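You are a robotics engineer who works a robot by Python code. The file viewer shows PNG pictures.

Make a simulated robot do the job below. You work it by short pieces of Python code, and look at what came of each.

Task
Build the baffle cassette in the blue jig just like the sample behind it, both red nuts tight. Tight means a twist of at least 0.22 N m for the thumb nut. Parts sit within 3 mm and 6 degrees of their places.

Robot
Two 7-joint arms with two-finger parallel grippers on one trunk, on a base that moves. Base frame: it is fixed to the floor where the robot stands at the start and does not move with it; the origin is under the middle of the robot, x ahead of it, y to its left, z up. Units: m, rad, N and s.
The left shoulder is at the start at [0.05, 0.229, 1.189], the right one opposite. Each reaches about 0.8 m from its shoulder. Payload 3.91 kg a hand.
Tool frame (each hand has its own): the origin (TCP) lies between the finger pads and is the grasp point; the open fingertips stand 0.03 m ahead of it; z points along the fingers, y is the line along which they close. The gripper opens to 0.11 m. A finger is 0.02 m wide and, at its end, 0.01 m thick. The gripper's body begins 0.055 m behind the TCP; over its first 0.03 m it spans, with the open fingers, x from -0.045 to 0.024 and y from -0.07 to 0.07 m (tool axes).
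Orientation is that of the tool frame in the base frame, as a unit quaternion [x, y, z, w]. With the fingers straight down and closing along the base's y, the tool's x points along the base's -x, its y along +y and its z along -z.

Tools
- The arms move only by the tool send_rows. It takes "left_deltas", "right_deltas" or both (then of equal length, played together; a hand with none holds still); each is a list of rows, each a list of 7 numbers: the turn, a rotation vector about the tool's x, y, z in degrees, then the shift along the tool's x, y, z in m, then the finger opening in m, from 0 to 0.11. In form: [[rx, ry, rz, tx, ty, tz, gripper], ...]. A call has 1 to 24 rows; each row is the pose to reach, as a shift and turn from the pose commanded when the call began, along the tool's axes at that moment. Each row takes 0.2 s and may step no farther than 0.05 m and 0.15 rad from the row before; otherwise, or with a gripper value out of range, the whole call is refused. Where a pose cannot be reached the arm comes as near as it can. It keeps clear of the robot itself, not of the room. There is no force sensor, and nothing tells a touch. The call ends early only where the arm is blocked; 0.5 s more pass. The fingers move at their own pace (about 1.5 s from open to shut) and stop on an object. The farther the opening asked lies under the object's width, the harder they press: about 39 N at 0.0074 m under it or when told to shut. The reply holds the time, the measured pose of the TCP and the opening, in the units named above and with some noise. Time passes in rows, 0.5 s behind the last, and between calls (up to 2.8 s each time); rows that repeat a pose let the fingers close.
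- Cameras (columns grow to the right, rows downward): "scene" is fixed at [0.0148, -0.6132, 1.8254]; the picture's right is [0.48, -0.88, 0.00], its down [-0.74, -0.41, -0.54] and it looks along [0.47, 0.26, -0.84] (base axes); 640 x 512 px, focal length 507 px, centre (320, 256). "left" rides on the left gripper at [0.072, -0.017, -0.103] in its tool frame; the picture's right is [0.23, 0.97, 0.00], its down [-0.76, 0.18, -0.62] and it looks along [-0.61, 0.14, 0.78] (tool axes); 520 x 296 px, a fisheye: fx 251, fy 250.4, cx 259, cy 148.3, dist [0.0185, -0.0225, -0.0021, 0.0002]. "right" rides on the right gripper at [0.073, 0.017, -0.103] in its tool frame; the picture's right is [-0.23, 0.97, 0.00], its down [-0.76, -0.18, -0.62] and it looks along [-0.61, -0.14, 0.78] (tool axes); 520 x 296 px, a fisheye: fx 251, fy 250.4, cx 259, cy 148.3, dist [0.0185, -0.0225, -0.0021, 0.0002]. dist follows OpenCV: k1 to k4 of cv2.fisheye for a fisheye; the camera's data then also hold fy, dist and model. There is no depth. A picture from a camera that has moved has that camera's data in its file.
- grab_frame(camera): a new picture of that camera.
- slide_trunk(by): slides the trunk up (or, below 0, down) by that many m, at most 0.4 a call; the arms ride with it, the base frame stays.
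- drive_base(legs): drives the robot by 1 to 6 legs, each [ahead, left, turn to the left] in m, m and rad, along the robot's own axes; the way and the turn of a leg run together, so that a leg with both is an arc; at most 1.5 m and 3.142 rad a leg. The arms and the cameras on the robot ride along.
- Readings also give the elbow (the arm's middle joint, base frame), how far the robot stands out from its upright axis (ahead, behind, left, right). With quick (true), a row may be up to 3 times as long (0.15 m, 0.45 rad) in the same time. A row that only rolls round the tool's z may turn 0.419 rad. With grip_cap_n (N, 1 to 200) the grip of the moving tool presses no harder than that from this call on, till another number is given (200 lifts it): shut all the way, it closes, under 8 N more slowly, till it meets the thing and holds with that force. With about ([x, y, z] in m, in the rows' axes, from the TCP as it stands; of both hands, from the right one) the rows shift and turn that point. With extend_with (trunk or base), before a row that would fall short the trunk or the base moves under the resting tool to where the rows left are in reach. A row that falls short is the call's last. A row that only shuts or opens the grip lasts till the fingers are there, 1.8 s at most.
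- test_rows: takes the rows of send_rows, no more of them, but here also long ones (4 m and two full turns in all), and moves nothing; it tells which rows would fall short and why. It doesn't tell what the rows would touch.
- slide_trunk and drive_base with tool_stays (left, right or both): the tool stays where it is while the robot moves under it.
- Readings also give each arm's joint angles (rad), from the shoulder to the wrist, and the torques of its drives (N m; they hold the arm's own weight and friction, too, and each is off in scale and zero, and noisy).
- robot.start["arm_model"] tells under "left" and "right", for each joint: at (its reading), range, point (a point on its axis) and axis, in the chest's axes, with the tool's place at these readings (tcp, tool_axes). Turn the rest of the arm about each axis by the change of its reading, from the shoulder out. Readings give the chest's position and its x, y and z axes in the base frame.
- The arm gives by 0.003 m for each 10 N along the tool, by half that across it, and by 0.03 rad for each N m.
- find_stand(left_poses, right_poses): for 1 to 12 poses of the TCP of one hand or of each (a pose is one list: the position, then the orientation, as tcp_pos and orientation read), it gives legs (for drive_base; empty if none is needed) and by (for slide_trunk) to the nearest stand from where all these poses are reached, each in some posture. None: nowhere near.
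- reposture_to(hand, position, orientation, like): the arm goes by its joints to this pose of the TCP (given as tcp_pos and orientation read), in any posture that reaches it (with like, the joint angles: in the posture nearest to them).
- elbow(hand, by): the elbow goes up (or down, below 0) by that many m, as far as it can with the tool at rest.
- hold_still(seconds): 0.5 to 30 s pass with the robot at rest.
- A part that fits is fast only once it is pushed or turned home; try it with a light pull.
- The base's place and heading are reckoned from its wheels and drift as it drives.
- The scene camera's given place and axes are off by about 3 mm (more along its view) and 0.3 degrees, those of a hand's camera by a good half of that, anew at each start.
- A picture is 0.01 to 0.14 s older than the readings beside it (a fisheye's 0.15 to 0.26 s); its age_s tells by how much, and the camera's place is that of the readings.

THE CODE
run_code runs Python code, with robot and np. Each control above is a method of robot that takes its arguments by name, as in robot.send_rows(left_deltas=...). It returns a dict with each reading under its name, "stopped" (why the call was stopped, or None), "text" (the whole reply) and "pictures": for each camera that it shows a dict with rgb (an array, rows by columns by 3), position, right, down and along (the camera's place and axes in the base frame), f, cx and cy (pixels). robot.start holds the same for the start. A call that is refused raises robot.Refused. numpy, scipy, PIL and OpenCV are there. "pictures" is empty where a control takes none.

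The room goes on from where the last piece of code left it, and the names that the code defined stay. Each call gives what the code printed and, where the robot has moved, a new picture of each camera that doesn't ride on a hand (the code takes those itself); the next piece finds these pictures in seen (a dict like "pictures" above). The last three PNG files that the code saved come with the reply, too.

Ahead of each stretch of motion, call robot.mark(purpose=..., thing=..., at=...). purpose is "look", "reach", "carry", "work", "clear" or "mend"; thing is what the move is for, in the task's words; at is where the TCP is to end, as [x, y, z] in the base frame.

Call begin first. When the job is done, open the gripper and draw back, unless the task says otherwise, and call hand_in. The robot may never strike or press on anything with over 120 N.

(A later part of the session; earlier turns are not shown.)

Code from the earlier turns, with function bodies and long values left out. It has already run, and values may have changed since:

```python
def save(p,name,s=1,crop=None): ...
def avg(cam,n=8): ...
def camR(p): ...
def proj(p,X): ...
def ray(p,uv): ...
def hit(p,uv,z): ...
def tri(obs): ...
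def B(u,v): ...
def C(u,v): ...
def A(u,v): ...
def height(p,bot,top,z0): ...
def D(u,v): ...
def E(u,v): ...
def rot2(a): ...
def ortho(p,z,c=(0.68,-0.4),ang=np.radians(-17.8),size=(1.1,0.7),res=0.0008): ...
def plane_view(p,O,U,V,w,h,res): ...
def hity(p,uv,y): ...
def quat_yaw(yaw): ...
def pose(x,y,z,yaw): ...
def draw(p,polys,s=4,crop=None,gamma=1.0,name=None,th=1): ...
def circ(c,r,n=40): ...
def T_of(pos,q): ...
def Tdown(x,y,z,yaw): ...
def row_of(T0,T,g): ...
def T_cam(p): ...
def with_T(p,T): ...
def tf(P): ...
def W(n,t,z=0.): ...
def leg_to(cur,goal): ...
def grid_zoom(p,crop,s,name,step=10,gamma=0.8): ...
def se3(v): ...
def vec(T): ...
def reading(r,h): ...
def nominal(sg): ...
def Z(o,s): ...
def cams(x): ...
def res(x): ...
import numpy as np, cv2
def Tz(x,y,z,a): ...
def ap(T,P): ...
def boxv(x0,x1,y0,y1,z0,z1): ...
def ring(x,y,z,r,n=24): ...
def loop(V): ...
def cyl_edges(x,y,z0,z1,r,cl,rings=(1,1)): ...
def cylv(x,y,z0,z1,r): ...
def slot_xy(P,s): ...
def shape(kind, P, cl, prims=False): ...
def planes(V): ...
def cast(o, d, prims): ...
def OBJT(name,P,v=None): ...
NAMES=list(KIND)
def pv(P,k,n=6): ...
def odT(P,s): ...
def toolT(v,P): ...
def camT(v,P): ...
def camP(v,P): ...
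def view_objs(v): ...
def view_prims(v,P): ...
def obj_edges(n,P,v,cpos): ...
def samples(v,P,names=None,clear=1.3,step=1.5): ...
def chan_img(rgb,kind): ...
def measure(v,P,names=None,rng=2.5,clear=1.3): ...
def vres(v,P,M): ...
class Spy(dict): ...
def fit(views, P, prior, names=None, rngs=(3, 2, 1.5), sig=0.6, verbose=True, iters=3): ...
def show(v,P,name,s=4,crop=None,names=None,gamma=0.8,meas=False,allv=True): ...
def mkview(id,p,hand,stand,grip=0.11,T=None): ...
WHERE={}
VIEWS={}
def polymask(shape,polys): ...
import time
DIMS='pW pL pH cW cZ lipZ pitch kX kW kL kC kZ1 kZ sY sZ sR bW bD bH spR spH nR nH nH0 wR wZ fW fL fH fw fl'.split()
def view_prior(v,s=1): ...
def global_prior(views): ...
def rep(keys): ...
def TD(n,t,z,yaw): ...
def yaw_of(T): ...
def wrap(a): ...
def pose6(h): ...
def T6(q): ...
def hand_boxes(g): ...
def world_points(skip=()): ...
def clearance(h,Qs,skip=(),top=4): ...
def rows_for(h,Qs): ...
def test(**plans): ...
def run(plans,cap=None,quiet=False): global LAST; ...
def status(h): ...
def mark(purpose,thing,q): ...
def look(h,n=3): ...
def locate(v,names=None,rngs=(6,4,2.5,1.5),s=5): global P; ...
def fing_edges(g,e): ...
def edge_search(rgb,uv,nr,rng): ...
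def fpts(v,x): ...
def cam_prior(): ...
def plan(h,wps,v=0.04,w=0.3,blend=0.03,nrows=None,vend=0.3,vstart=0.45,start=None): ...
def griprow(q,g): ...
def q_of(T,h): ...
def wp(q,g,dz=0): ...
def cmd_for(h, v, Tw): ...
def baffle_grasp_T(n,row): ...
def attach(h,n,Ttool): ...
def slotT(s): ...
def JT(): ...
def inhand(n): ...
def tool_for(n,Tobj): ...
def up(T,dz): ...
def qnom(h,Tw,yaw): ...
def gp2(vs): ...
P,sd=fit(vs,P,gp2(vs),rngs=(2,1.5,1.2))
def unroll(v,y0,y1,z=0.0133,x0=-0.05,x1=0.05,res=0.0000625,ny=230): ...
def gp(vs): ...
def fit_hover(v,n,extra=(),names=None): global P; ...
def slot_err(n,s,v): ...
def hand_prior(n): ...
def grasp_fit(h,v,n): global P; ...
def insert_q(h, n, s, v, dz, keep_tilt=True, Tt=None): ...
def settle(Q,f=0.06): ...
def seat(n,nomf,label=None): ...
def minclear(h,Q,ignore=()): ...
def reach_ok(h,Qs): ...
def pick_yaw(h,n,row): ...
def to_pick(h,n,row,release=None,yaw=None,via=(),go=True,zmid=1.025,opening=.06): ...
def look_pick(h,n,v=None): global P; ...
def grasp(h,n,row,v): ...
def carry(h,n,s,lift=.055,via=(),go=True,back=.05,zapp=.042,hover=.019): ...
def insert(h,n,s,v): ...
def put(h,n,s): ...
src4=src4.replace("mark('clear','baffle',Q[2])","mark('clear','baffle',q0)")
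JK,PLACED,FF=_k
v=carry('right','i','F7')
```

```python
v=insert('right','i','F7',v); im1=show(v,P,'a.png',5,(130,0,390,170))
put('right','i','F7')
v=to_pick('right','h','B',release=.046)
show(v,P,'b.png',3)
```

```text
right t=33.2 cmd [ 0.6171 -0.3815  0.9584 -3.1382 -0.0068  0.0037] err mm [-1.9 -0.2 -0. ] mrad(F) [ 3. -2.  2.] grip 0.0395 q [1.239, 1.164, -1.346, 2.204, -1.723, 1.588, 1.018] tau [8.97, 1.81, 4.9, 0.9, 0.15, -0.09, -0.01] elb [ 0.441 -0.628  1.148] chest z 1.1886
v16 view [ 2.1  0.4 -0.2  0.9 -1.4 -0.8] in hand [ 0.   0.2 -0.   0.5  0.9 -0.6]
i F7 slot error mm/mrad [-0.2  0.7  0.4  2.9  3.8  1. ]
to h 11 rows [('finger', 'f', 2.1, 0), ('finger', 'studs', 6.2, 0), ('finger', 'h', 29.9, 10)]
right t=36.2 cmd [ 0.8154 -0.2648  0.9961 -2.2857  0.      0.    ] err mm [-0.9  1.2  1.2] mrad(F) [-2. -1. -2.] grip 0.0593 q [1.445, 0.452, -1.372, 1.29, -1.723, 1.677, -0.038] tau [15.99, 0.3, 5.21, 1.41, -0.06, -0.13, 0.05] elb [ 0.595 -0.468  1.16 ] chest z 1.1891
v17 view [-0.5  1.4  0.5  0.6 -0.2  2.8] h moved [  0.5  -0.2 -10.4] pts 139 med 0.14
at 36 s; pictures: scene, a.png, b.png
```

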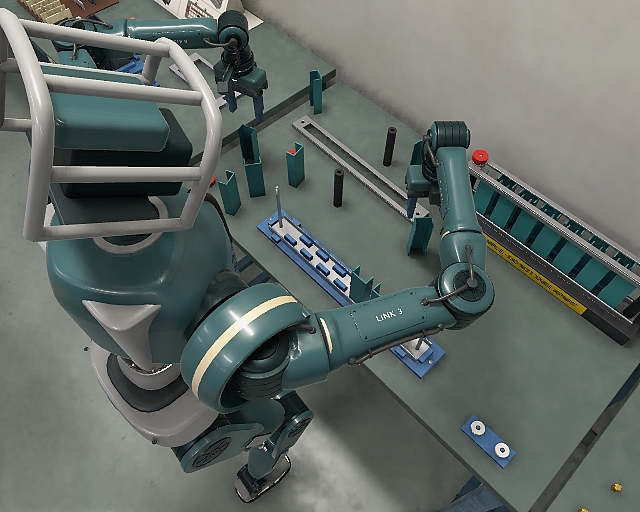

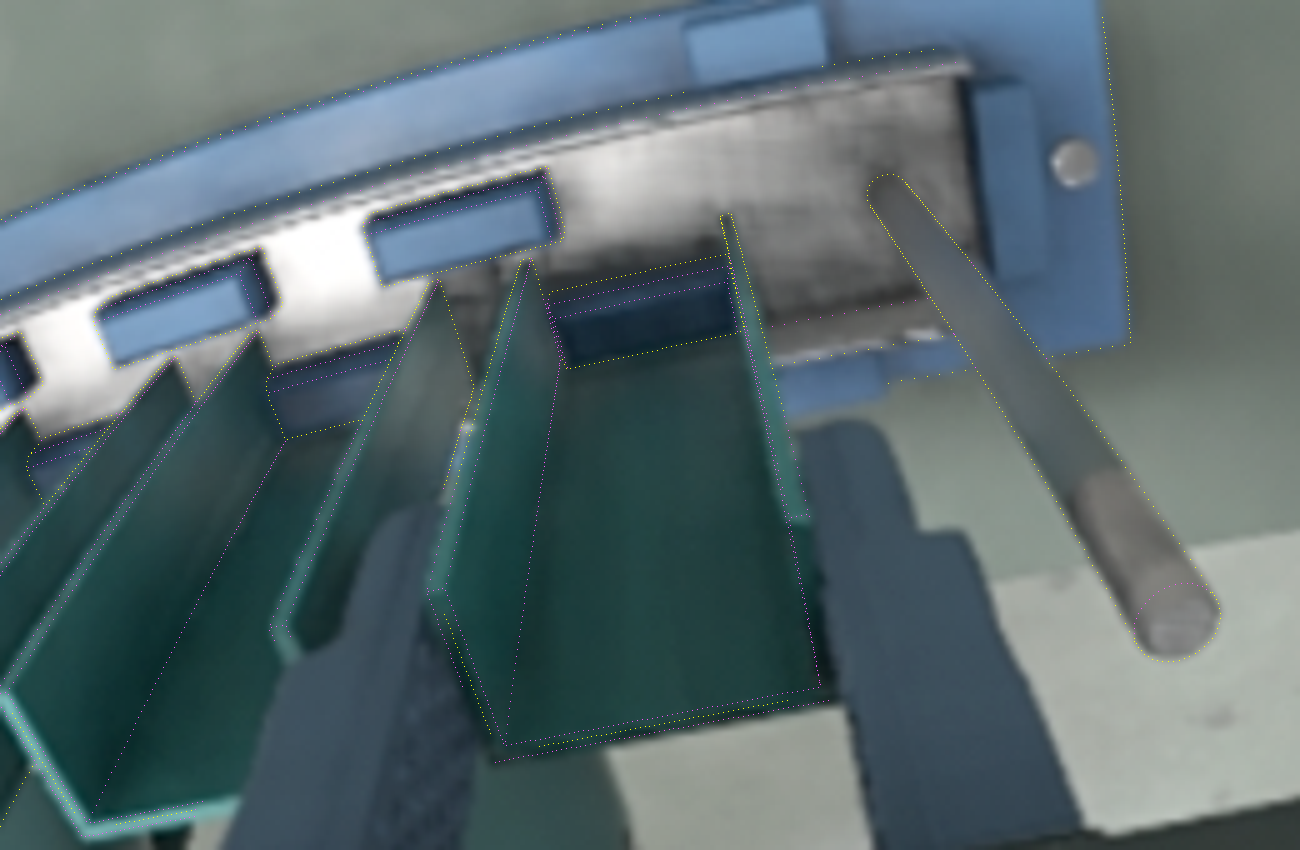

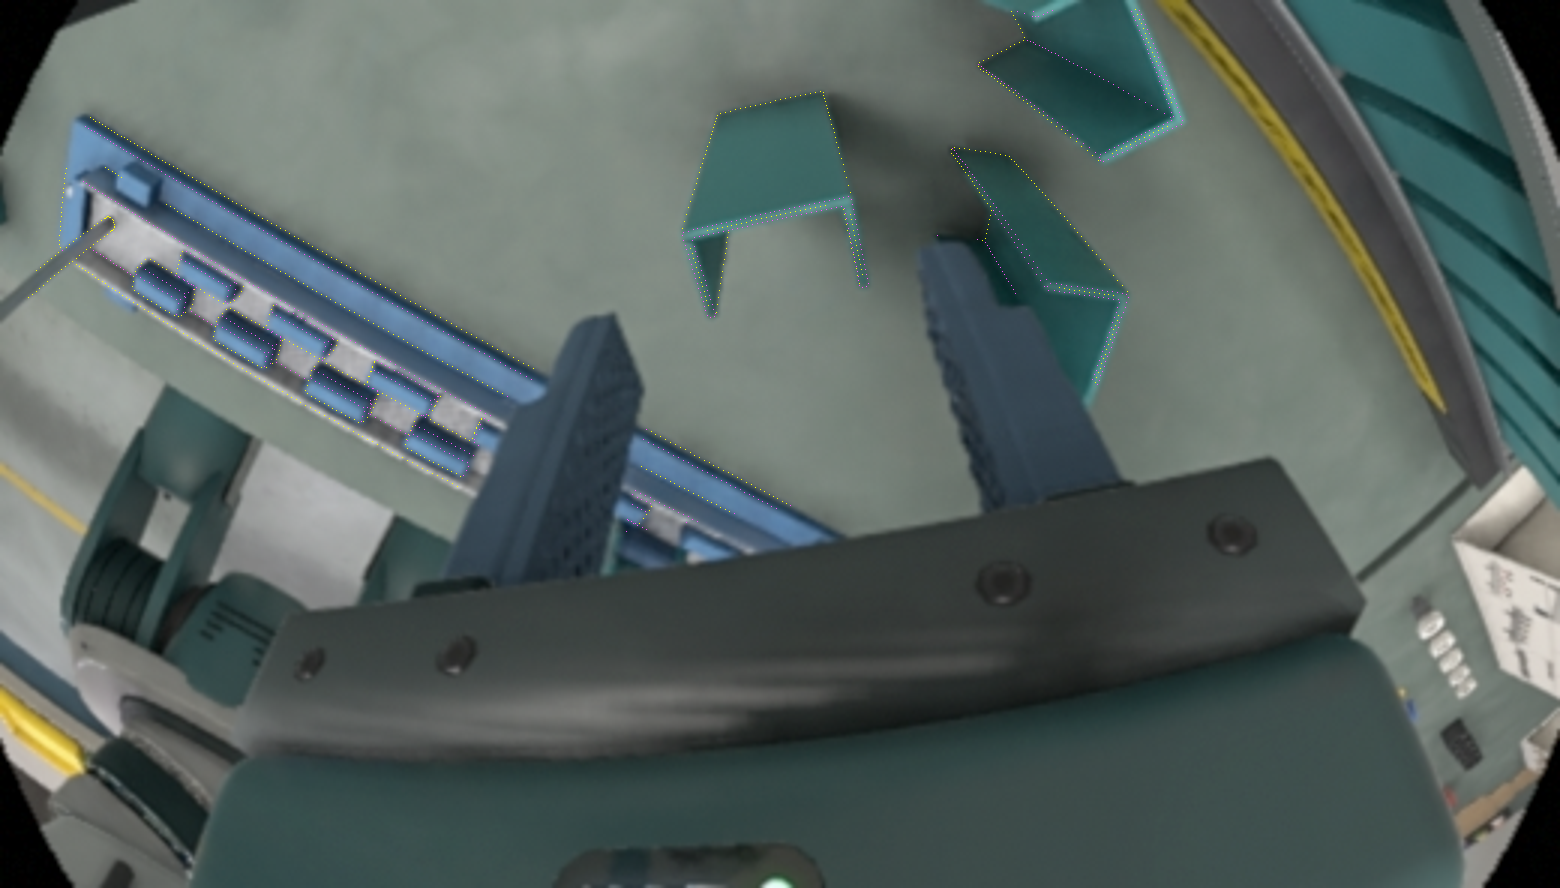

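```python
def gp3(vs):
    pr=gp(vs); pr['bT']=(0.002,0.0003)
    for v in vs:
        if v['hand']: pr.update({v['id']+'_%d'%i:(0,(0.001 if i<3 else 0.0018)) for i in range(6)})
        for n,w in v['where'].items():
            if w and w[0]=='hand' and w[1]==v['hand']:
                k=w[2]; pr.update({k+'0':(0,.001),k+'1':(0,.0007),k+'2':(0,.0008),k+'3':(0,.004),k+'4':(0,.006),k+'5':(0,.008)})
            if w and w[0]=='jig':
                k=w[1]; pr.update({k+'0':(0,.0008),k+'1':(0,.0008),k+'5':(0,.02)})
    return pr
t0=time.time();vs=list(VIEWS.values())
P,sd=fit(vs,P,gp3(vs),rngs=(1.5,1.2));print(time.time()-t0)
rep(DIMS+['bT','zt','Jx','Jy','Ja']); rep([k for k in sd if k[:4] in('left','righ') or k[0]=='G'])
for v_ in vs: print(v_['id'],np.round(pv(P,v_['id']+'_')*1e3,1))
v=grasp('right','h','B',v)
v=carry('right','h','B5')
show(v,P,'a.png',6,(130,0,390,170))
```

```text
S 2416 med|r| 0.12; L0 708 med|r| 0.17; R0 668 med|r| 0.30; L1 2375 med|r| 0.15; R1 1293 med|r| 0.19; S1 943 med|r| 0.17; v3 863 med|r| 0.09; v4 1430 med|r| 0.10; v5 1048 med|r| 0.10; v6 1823 med|r| 0.14; v7 1861 med|r| 0.16; v8 1644 med|r| 0.15; v9 1514 med|r| 0.11; v10 1089 med|r| 0.11; v11 1839 med|r| 0.15; v12 1689 med|r| 0.14; v13 856 med|r| 0.11; v14 764 med|r| 0.14; v15 1688 med|r| 0.14; v16 1643 med|r| 0.13; v17 853 med|r| 0.17; 
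15.424117803573608
pW 0.0798(0.2)  pL 0.5221(0.6)  pH 0.0087(0.2)  cW 0.0503(0.2)  cZ 0.0138(0.1)  lipZ 0.0254(0.2)  pitch 0.0557(0.1)  kX 0.0120(0.0)  kW 0.0120(0.1)  kL 0.0333(0.1)  kC 0.0005(0.0)  kZ1 0.0212(0.3)  kZ 0.0257(0.1)  sY 0.2150(0.2)  sZ 0.1582(0.2)  sR 0.0039(0.0)  bW 0.0392(0.1)  bD 0.0230(0.1)  bH 0.1189(0.1)  spR 0.0108(0.1)  spH 0.1197(0.2)  nR 0.0167(0.2)  nH 0.0181(0.3)  nH0 0.0160(0.4)  wR 0.0130(0.2)  wZ 0.0155(0.3)  fW 0.0485(0.3)  fL 0.4602(0.9)  fH 0.0178(0.3)  fw 0.0305(0.2)  fl 0.3966(1.1)  bT 0.0020(0.1)  zt 0.8191(0.5)  Jx 0.6255(0.3)  Jy -0.2145(0.3)  Ja 0.0034(1.2)
left0 0.0024(0.4)  right0 0.0006(0.2)  left1 -0.0037(0.4)  right1 0.0005(0.3)  left2 -0.0024(0.5)  right2 0.0022(0.4)  left3 0.0007(1.2)  right3 0.0018(0.5)  left4 -0.0002(1.3)  right4 0.0001(0.9)  left5 0.0014(1.4)  right5 -0.0012(1.0)  G1_0 -0.0004(0.1)  G1_1 0.0005(0.1)  G1_5 0.0015(2.7)  G2_0 -0.0006(0.1)  G2_1 0.0000(0.1)  G2_5 0.0028(5.0)  G3_0 0.0000(0.8)  G3_1 0.0000(0.8)  G3_5 0.0000(20.0)
S [0. 0. 0. 0. 0. 0.]
L0 [-0.1  0.2  0.3 -1.2 -0.4 -0. ]
R0 [ 0.1  0.2  0.6 -0.7  0.2  0.4]
L1 [ 0.5  0.5 -0.   1.   0.4 -0.1]
R1 [ 0.1  2.1 -0.   1.5  0.4 -0.1]
S1 [0. 0. 0. 0. 0. 0.]
v3 [ 1.1 -1.8  0.1 -0.3 -0.4  0.2]
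v4 [0.7 0.2 1.2 0.  1.6 1.2]
v5 [ 0.9  0.2 -0.3  0.4  1.2  0.3]
v6 [-0.6 -0.5 -0.9 -0.6 -2.5 -1. ]
v7 [ 1.4  0.5 -1.6  1.   1.   0.9]
v8 [ 1.5  0.2  1.  -0.1 -0.8  0.7]
v9 [-0.8  1.8  0.5 -0.6 -1.1  0.4]
v10 [-0.5  1.9  0.6 -0.7 -0.4  0.9]
v11 [ 1.  -0.5  0.4  0.1 -1.  -0.7]
v12 [ 0.5 -0.4 -0.7  0.5  0.3  0.3]
v13 [ 0.   0.4 -1.7  1.8  1.1 -0.9]
v14 [ 0.5 -0.2  0.1  1.   1.3 -0.2]
v15 [-0.9  0.5  0.3  0.1 -0.5 -1.1]
v16 [ 0.7 -0.5 -0.5 -0.2 -0.2 -1.3]
v17 [-0.7 -0.2  0.2 -1.2 -0.8  0.7]
grasp [  1.6  -0.2 -51.6  -5.8   1.1   0.6] [('finger', 'h', 8.1, 3), ('finger', 'j', 19.3, 3), ('finger', 'k', 31.2, 3)]
right t=38.5 cmd [ 0.8169 -0.265   0.9445 -2.2915  0.0011  0.0006] err mm [-2.  -0.7  2.1] mrad(F) [-3. -2.  3.] grip 0.0392 q [1.367, 0.445, -1.407, 1.262, -1.772, 1.587, -0.056] tau [16.54, 0.01, 5.25, 1.35, -0.03, -0.05, 0.03] elb [ 0.592 -0.465  1.134] chest z 1.1891
v18 view [ 0.2 -0.3  0.4 -2.6 -2.1  1.7] moved [ 0.6 -0.3  9.4] in tool [  0.7  -0.3 126.3] axis [   -3.      4.4 -1000. ] x [-1000.     5.     3.]
carry h B5 11 rows [('held', 'g', 7.0, 9), ('held', 'f', 7.2, 10), ('finger', 'f', 9.2, 10)]
right t=40.9 cmd [ 0.6347 -0.2975  0.9781 -3.1437 -0.0047  0.0039] err mm [-1.1 -1.1 -0.1] mrad(F) [1. 4. 2.] grip 0.0392 q [1.309, 0.864, -1.342, 2.133, -1.695, 1.688, 1.243] tau [11.4, 0.17, 5.32, 0.93, -0.08, -0.03, -0.02] elb [ 0.517 -0.571  1.136] chest z 1.189
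v19 view [-0.2  0.1 -1.4 -0.6  2.8 -0.3] in hand [ 0.  -0.1 -0.   0.4 -0.  -0. ]
h B5 slot error mm/mrad [ 1.6 -0.6 20.7 -0.8 -2.2 -0.6]
at 41 s; pictures: scene, a.png
```

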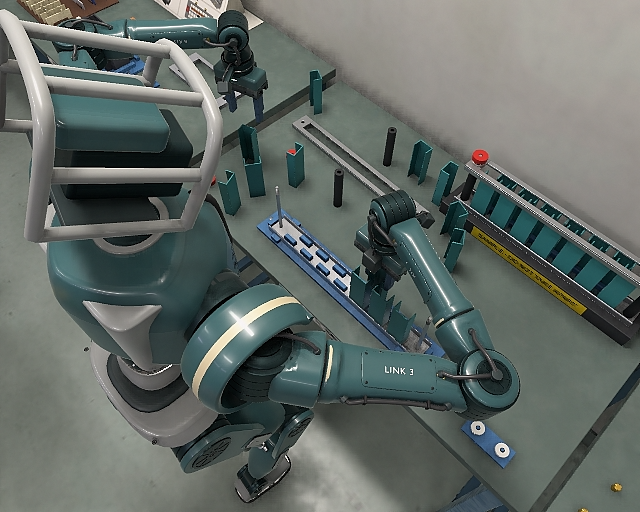

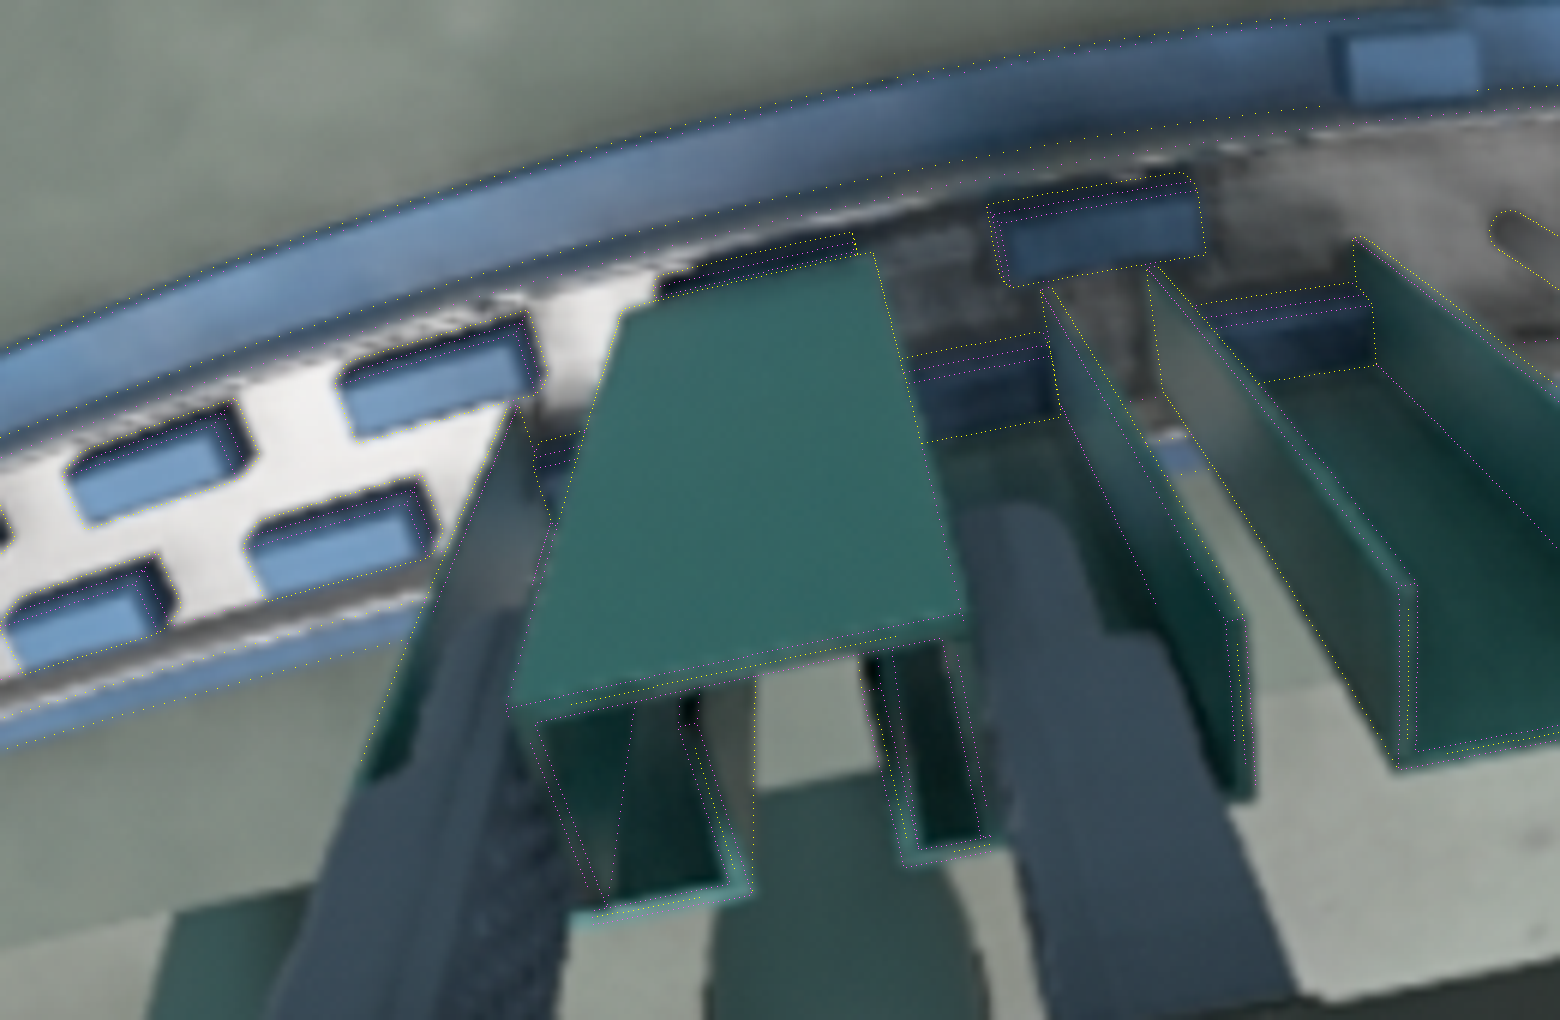

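```python
P['bX']=0.0095
v=insert('right','h','B5',v); im1=show(v,P,'a.png',5,(130,0,390,170))
put('right','h','B5')
v=to_pick('right','j','B',release=.046)
show(v,P,'b.png',3)
```

```text
right t=42.2 cmd [ 0.6363 -0.298   0.9573 -3.1433 -0.0053  0.0024] err mm [-1.6  0.4  2.1] mrad(F) [-4.  4. -1.] grip 0.0392 q [1.272, 0.857, -1.368, 2.115, -1.744, 1.66, 1.232] tau [10.34, 0.44, 4.23, 0.65, -0.15, -0.37, -0.03] elb [ 0.518 -0.573  1.128] chest z 1.1891
v20 view [0.8 0.6 0.7 4.1 2.6 0.1] in hand [-0.4 -0.5 -0.2  1.9 -7.6  1.2]
h B5 slot error mm/mrad [  1.4  -0.9   0.1  -1.8 -10.   -1.5]
to j 12 rows [('finger', 'g', 8.1, 0), ('finger', 'f', 8.9, 0), ('finger', 'j', 29.9, 11)]
right t=46.0 cmd [ 0.8391 -0.3406  0.996  -4.1708  0.      0.    ] err mm [-1.1 -1.   0.1] mrad(F) [-3. -1. -4.] grip 0.06 q [1.419, 0.543, -1.302, 1.18, -1.766, 1.696, 1.637] tau [17.03, -0.39, 5.13, 1.11, 0.0, 0.08, 0.04] elb [ 0.581 -0.496  1.151] chest z 1.1889
v21 view [-0.4 -0.2  1.   0.6 -2.7 -8.7] j moved [ 0.3 -0.1  5.2] pts 128 med 0.11
at 46 s; pictures: scene, a.png, b.png
```

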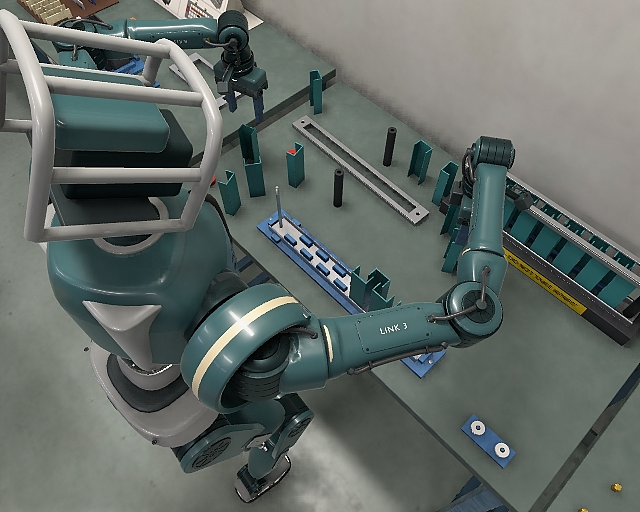

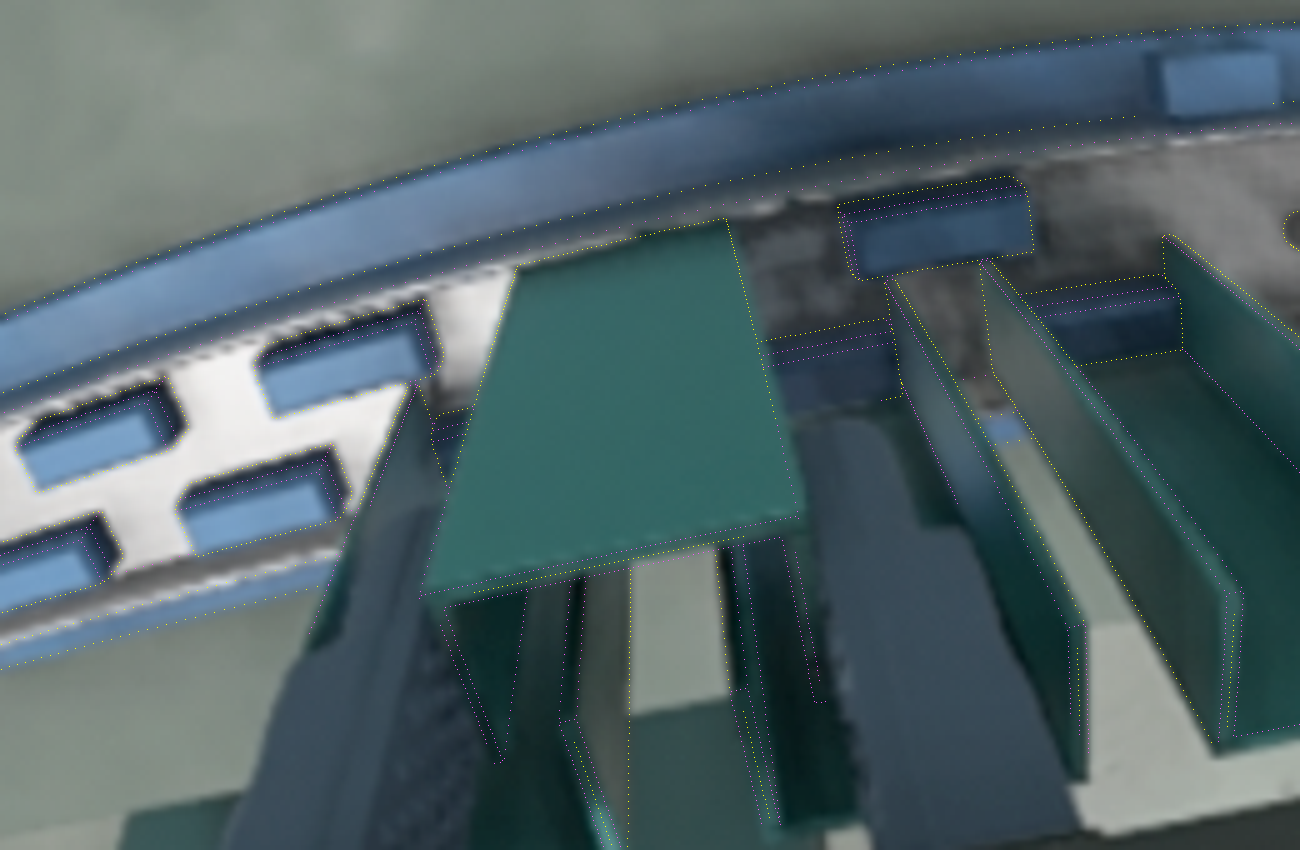

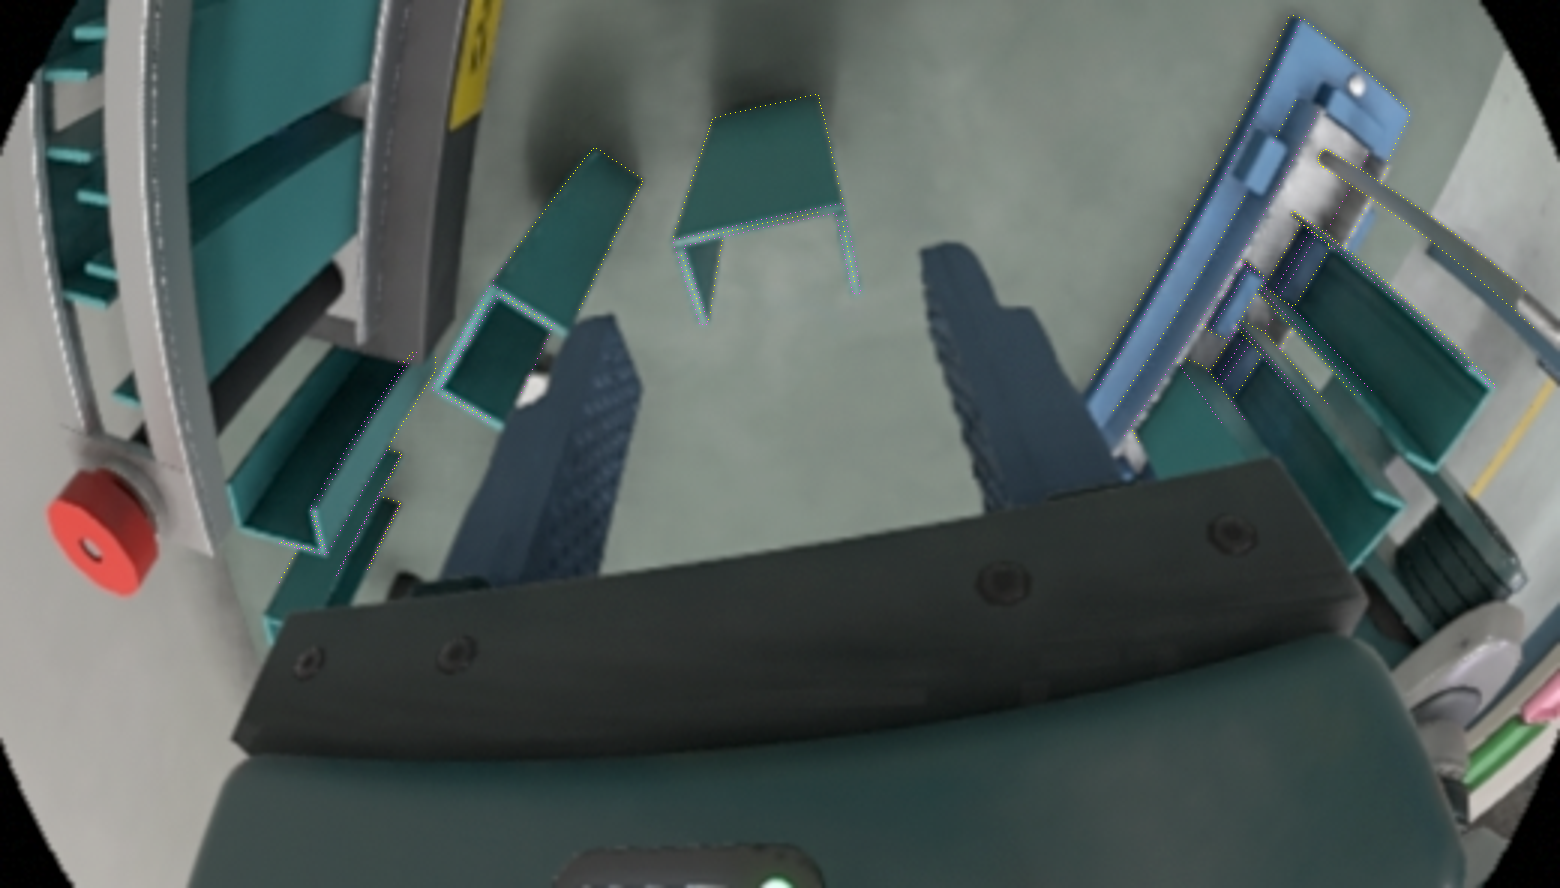

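```python
vS=v
save((255*(v['p']['rgb']/255.)**0.75).astype(np.uint8),'b.png',12,(0,100,110,210))
src4=src4.replace("v=look(h);fit_hover(v,n);e=slot_err(n,s,v)","v=look(h);locate(v,[x for x in NAMES if x!=n],(3.5,2,1.3),3);e=slot_err(n,s,v);m_=measure(v,P,[n],2.5);rr=np.median(abs(vres(v,P,m_)));print('held residual %.2f'%rr)").replace("and abs(pv(P,WHERE[n][2])[2])<.001,e","and rr<.8,e")
_k=(JK,PLACED,FF);exec(src4);JK,PLACED,FF=_k
v=grasp('right','j','B',v)
v=carry('right','j','B6')
show(v,P,'a.png',6,(130,0,390,170))
```

```text
grasp [  1.   -0.2 -49.   -0.3  -0.    0.2] [('finger', 'k', 8.3, 3), ('finger', 'j', 9.8, 3), ('body', 'sample', 53.4, 3)]
right t=48.3 cmd [ 0.8401 -0.3408  0.9469 -4.1711 -0.      0.0002] err mm [-0.6 -0.1 -0.3] mrad(F) [-3. -1. -4.] grip 0.0396 q [1.342, 0.538, -1.326, 1.159, -1.803, 1.606, 1.625] tau [16.49, 0.33, 4.89, 1.43, -0.05, 0.0, 0.02] elb [ 0.581 -0.495  1.13 ] chest z 1.1889
v22 view [-0.2  0.9  0.5 -1.  -3.8 -1.6] moved [-0.3 -0.2  8.8] in tool [  0.4   0.1 126.9] axis [   -1.4     1.1 -1000. ] x [-1000.    16.     1.]
carry j B6 12 rows [('finger', 'h', 5.7, 11), ('held', 'f', 7.0, 10), ('held', 'i', 7.6, 11)]
right t=51.0 cmd [ 0.6366 -0.3536  0.977  -3.1546 -0.0015  0.0007] err mm [-0.4 -0.7 -0.4] mrad(F) [-0. -3. -2.] grip 0.0396 q [1.286, 1.042, -1.321, 2.145, -1.691, 1.649, 1.091] tau [10.16, 0.81, 5.03, 0.63, -0.11, -0.02, 0.03] elb [ 0.476 -0.608  1.145] chest z 1.1894
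v23 view [ 0.3  0.7 -0.1  0.2 -1.  -1. ] in hand [ 0.5 -0.1  0.1  0.3  6.4  1.1]
j B6 slot error mm/mrad [-2.6  0.1 17.1  0.1  9.9 -1.3]
at 51 s; pictures: scene, b.png, a.png
```

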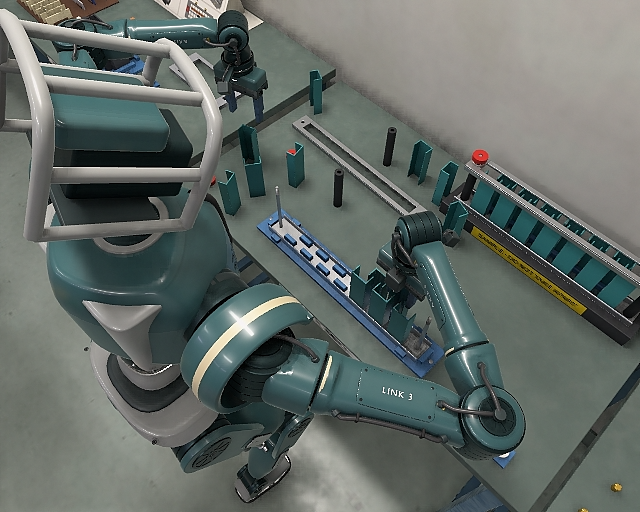

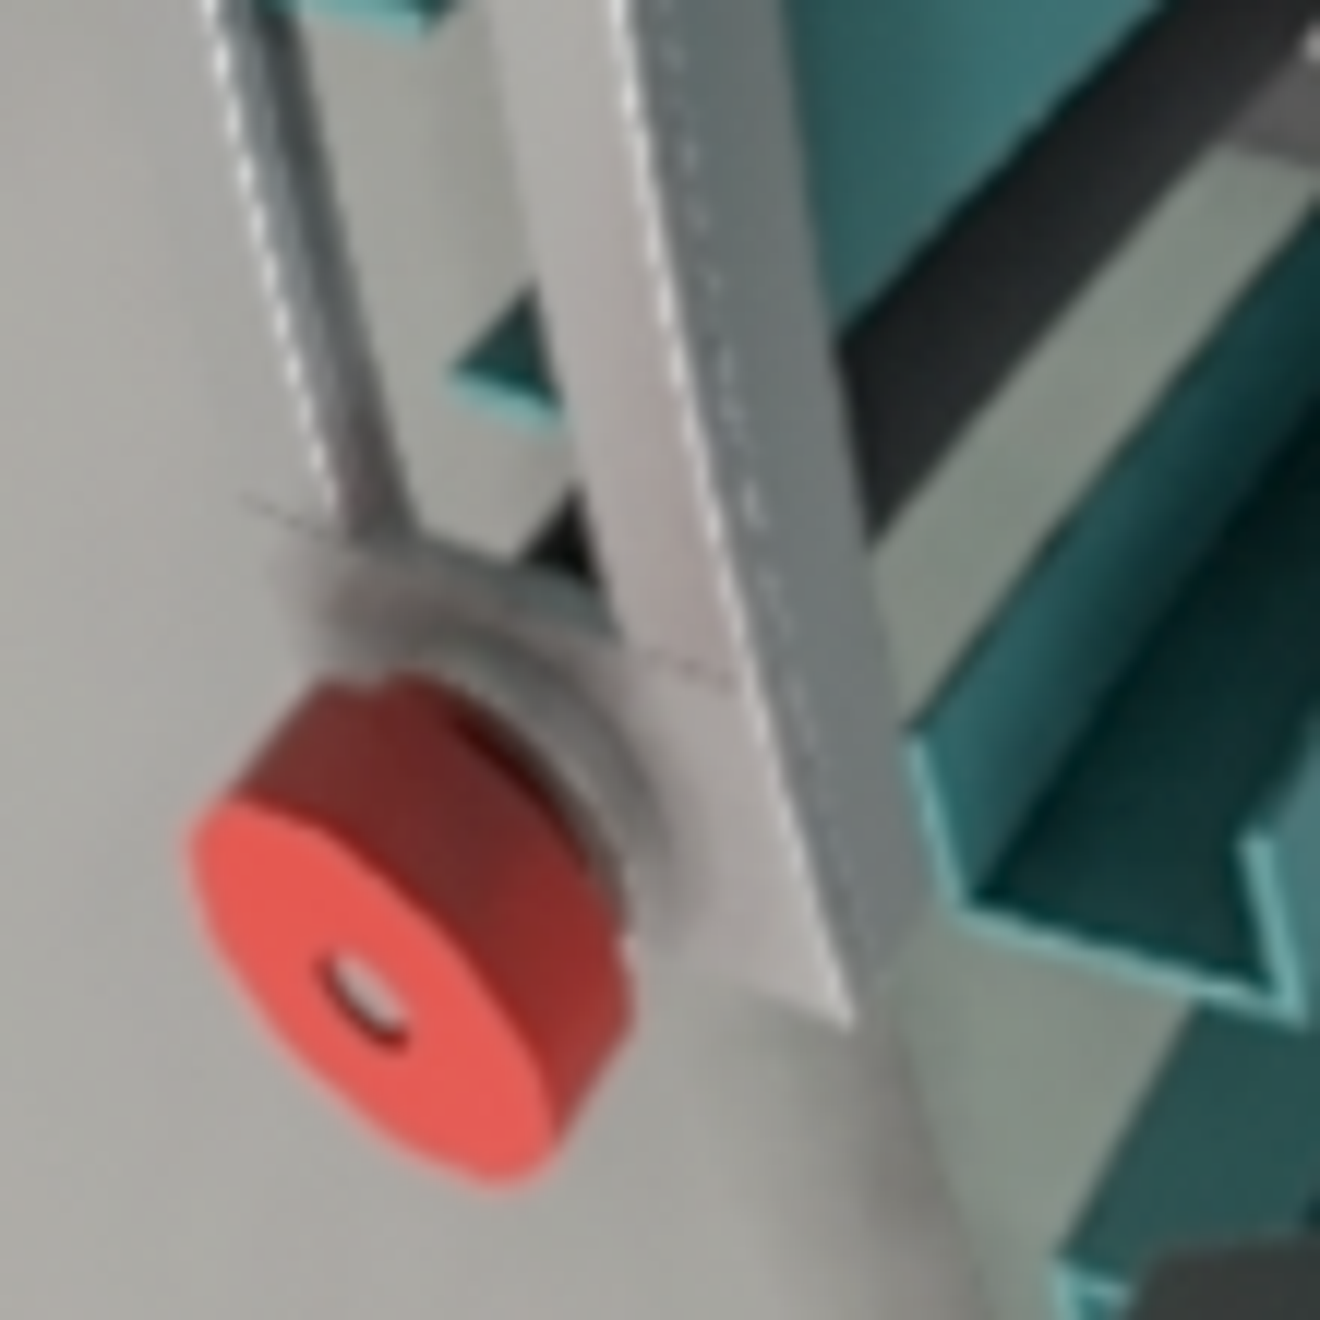

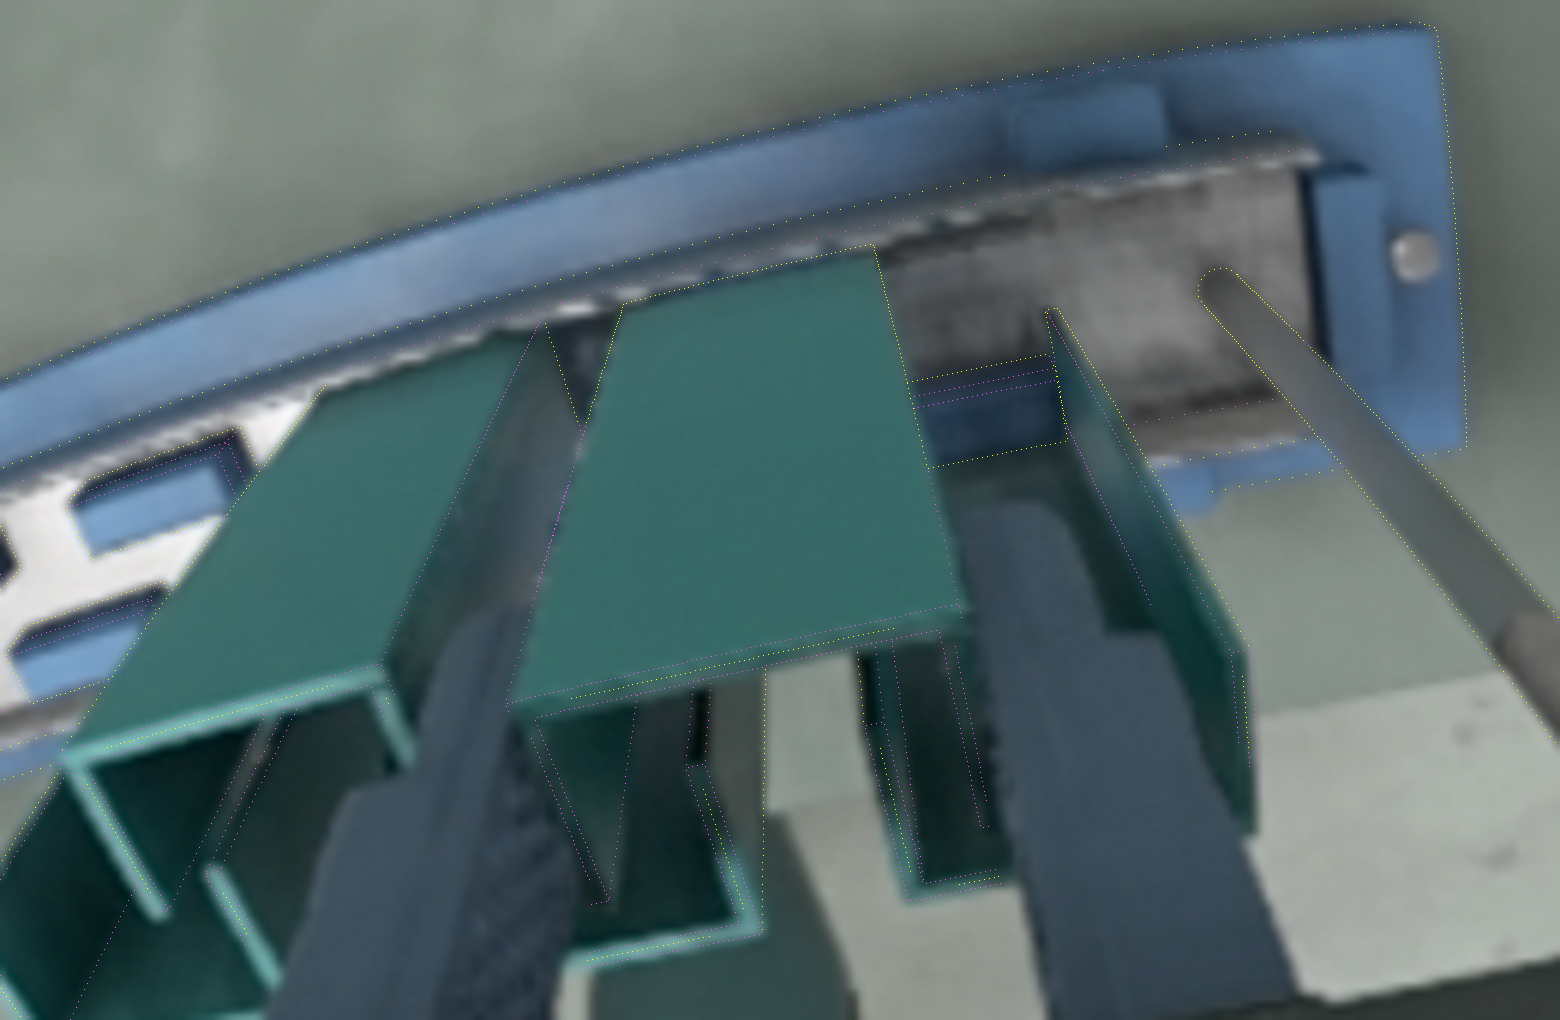

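```python
k=WHERE['j'][2]
for i in range(6): P[k+str(i)]=0.
locate(v,[x for x in NAMES if x!='j'],(2,1.3),3); slot_err('j','B6',v)
show(v,P,'a.png',16,(205,20,305,90),gamma=.7)
vg=VIEWS['v22']; show(vg,P,'b.png',16,(205,20,305,90),gamma=.7)
```

```text
v23 pose offset [ 0.3  0.7 -0.1  0.2 -1.  -1. ]
j B6 slot error mm/mrad [-1.4  0.2 17.2  0.3  3.5 -0.2]
at 51 s; pictures: a.png, b.png
```

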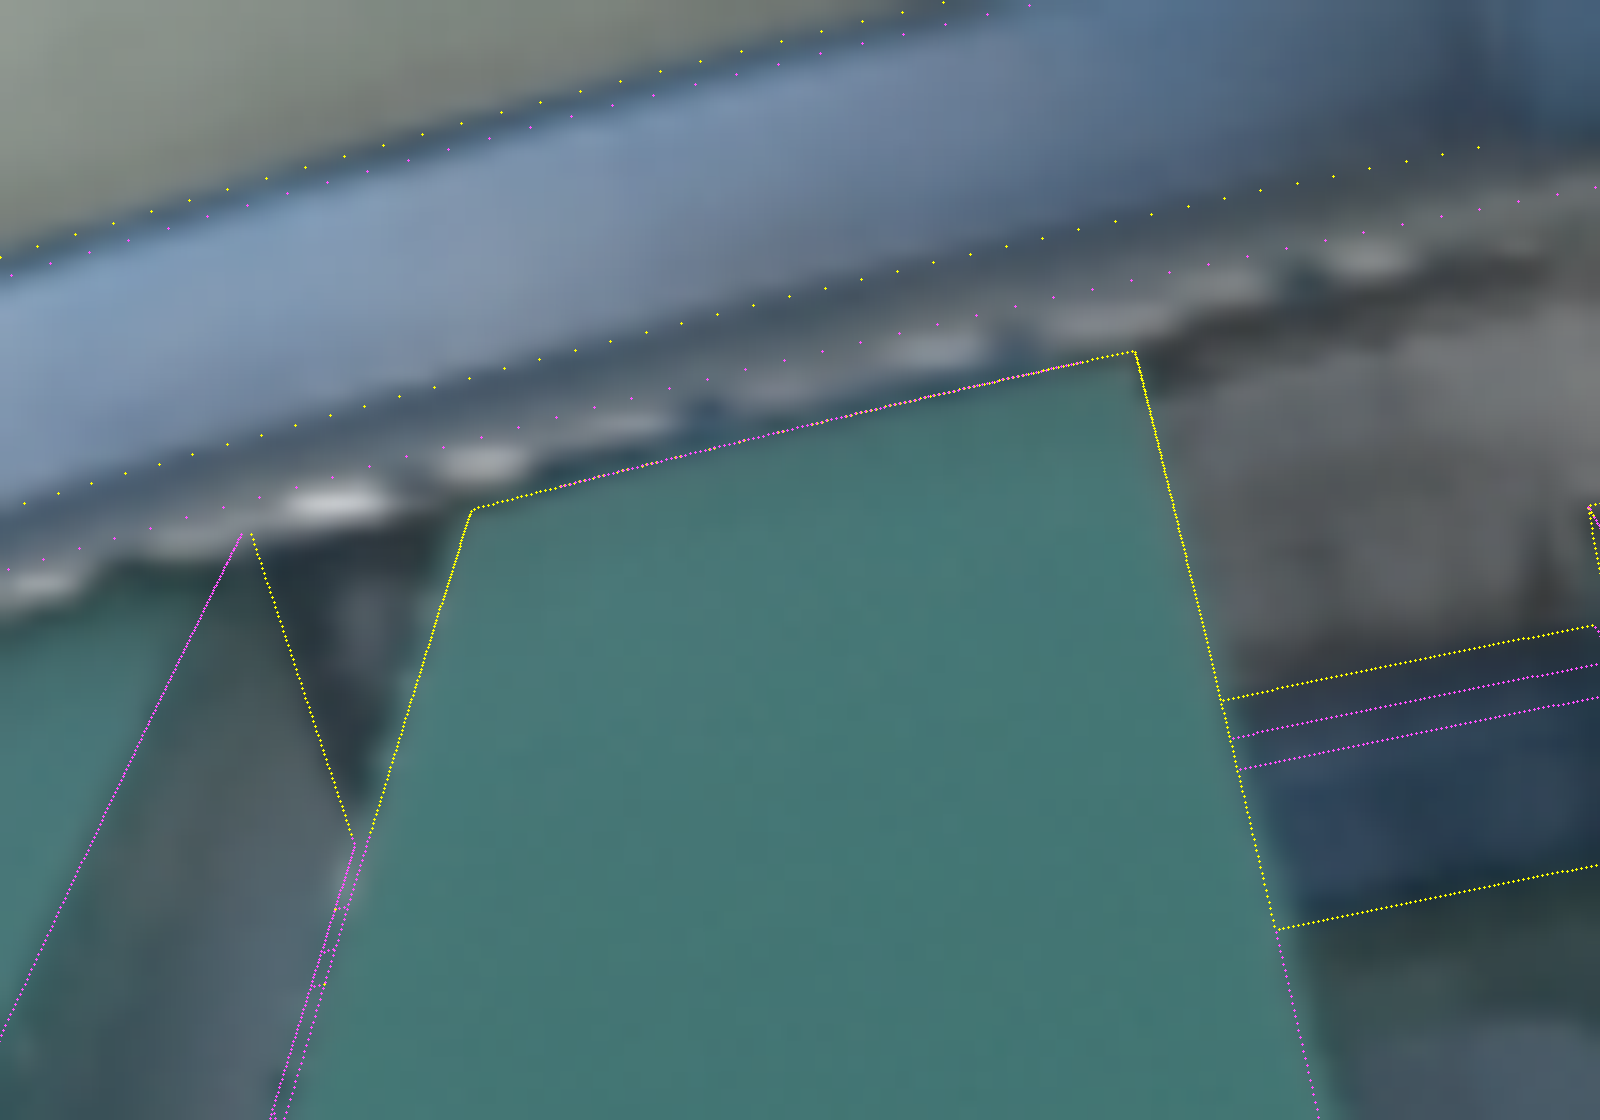

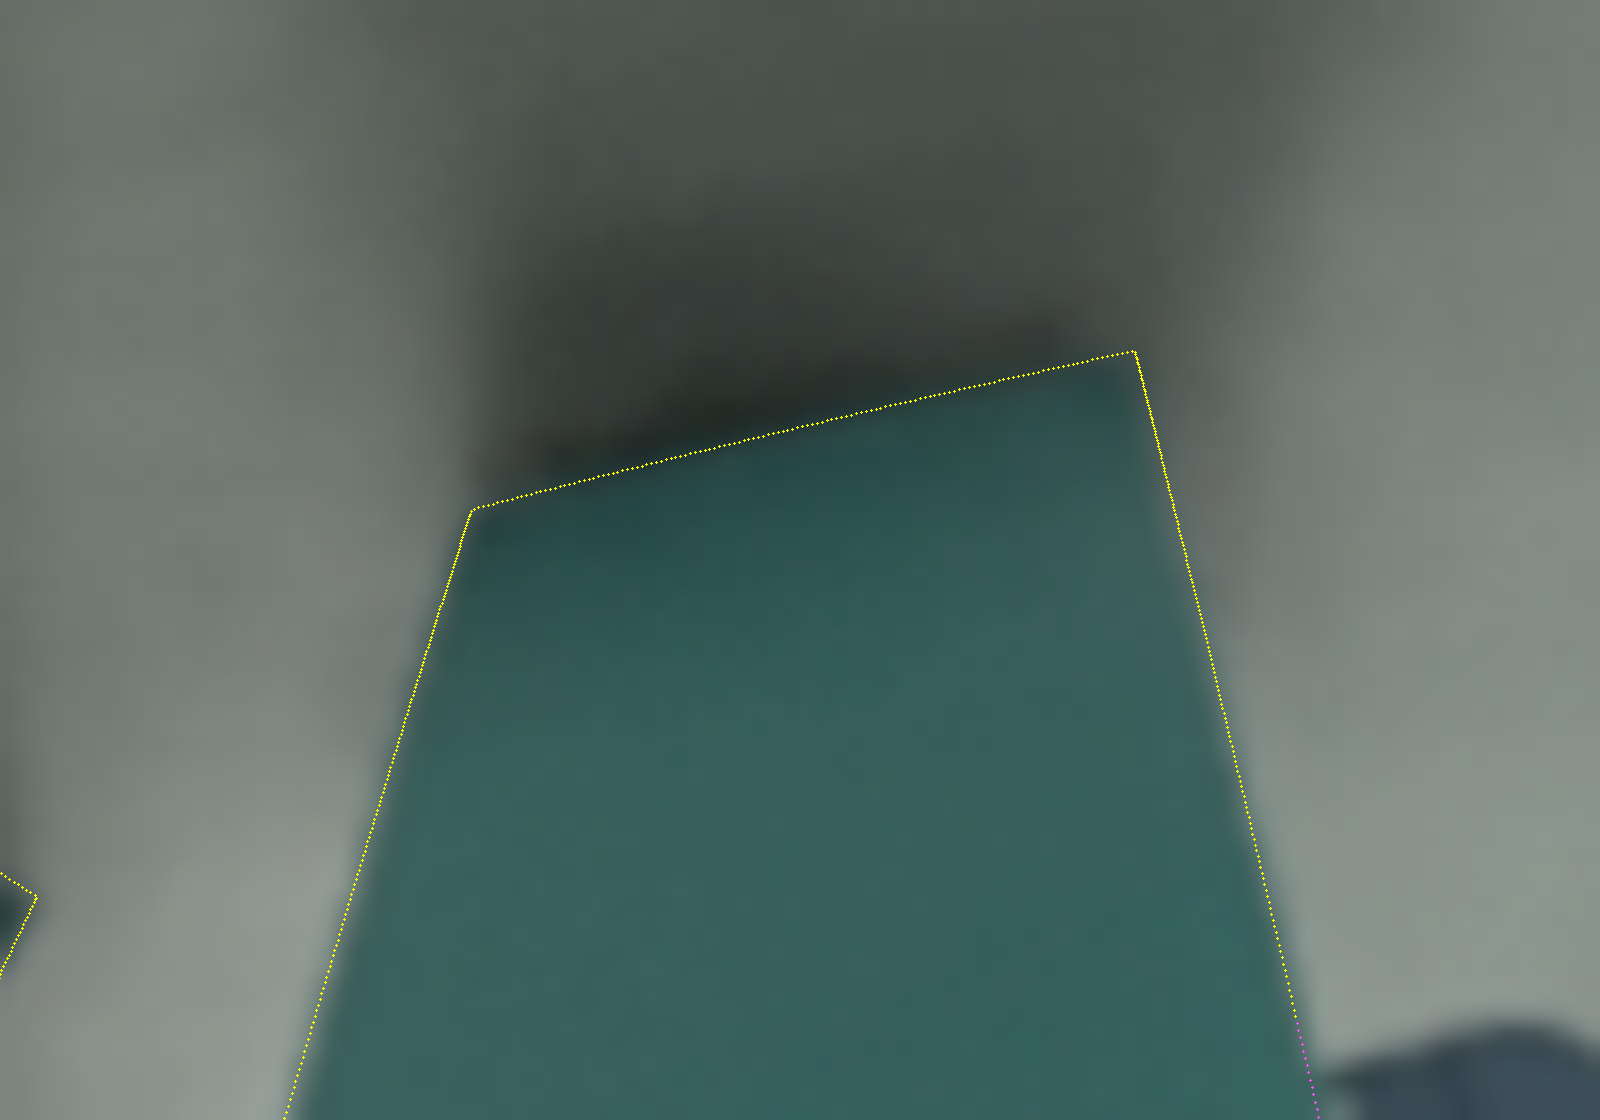

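```python
src4=src4.replace("v=look(h);fit_hover(v,n);slot_err(n,s,v)","v=look(h)\n    if s[0]=='F': fit_hover(v,n)\n    else: locate(v,[x for x in NAMES if x!=n],(3.5,2,1.3),3)\n    slot_err(n,s,v)")
src4=src4.replace("FF[(h,STAND[0])]=(cmd_for(h,v,Tt)-qnom(h,Tt,yaw))*[1,1,1,.5,.6,.6]","FF[(h,STAND[0])]=.5*FF.get((h,STAND[0]),0)+.5*(cmd_for(h,v,Tt)-qnom(h,Tt,yaw))")
_k=(JK,PLACED,FF);exec(src4);JK,PLACED,FF=_k
v=insert('right','j','B6',v); im1=show(v,P,'a.png',5,(130,0,390,170))
put('right','j','B6')
Q=to_pick('right','k','B',release=.046,go=False,zmid=1.03); print(Q[-1]); print(clearance('right',Q,top=8))
```

```text
right t=52.3 cmd [ 0.6356 -0.3535  0.9598 -3.1545 -0.0013  0.0031] err mm [-0.1 -0.   0.7] mrad(F) [-6.  2. -2.] grip 0.0396 q [1.255, 1.037, -1.34, 2.136, -1.728, 1.627, 1.089] tau [8.95, 0.6, 4.75, 1.21, 0.26, -0.62, -0.04] elb [ 0.477 -0.607  1.137] chest z 1.1895
v24 pose offset [ 0.  -0.2 -0.4 -0.4  2.7 -0.5]
j B6 slot error mm/mrad [-0.2  0.1  1.3  6.   0.8 -1.9]
held residual 0.42
to k 12 rows [('finger', 'h', 2.3, 0), ('finger', 'i', 8.4, 0), ('finger', 'f', 9.0, 0)]
[ 0.8985 -0.2948  0.996  -3.4983  0.      0.      0.06  ]
[('finger', 'j', np.float64(0.0), 0), ('finger', 'h', np.float64(2.3), 0), ('finger', 'i', np.float64(8.4), 0), ('finger', 'f', np.float64(9.0), 0), ('finger', 'k', np.float64(29.9), 11), ('finger', 'g', np.float64(30.6), 0), ('finger', 'studs', np.float64(33.7), 0), ('finger', 'sample', np.float64(43.0), 9)]
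at 52 s; pictures: scene, a.png
```

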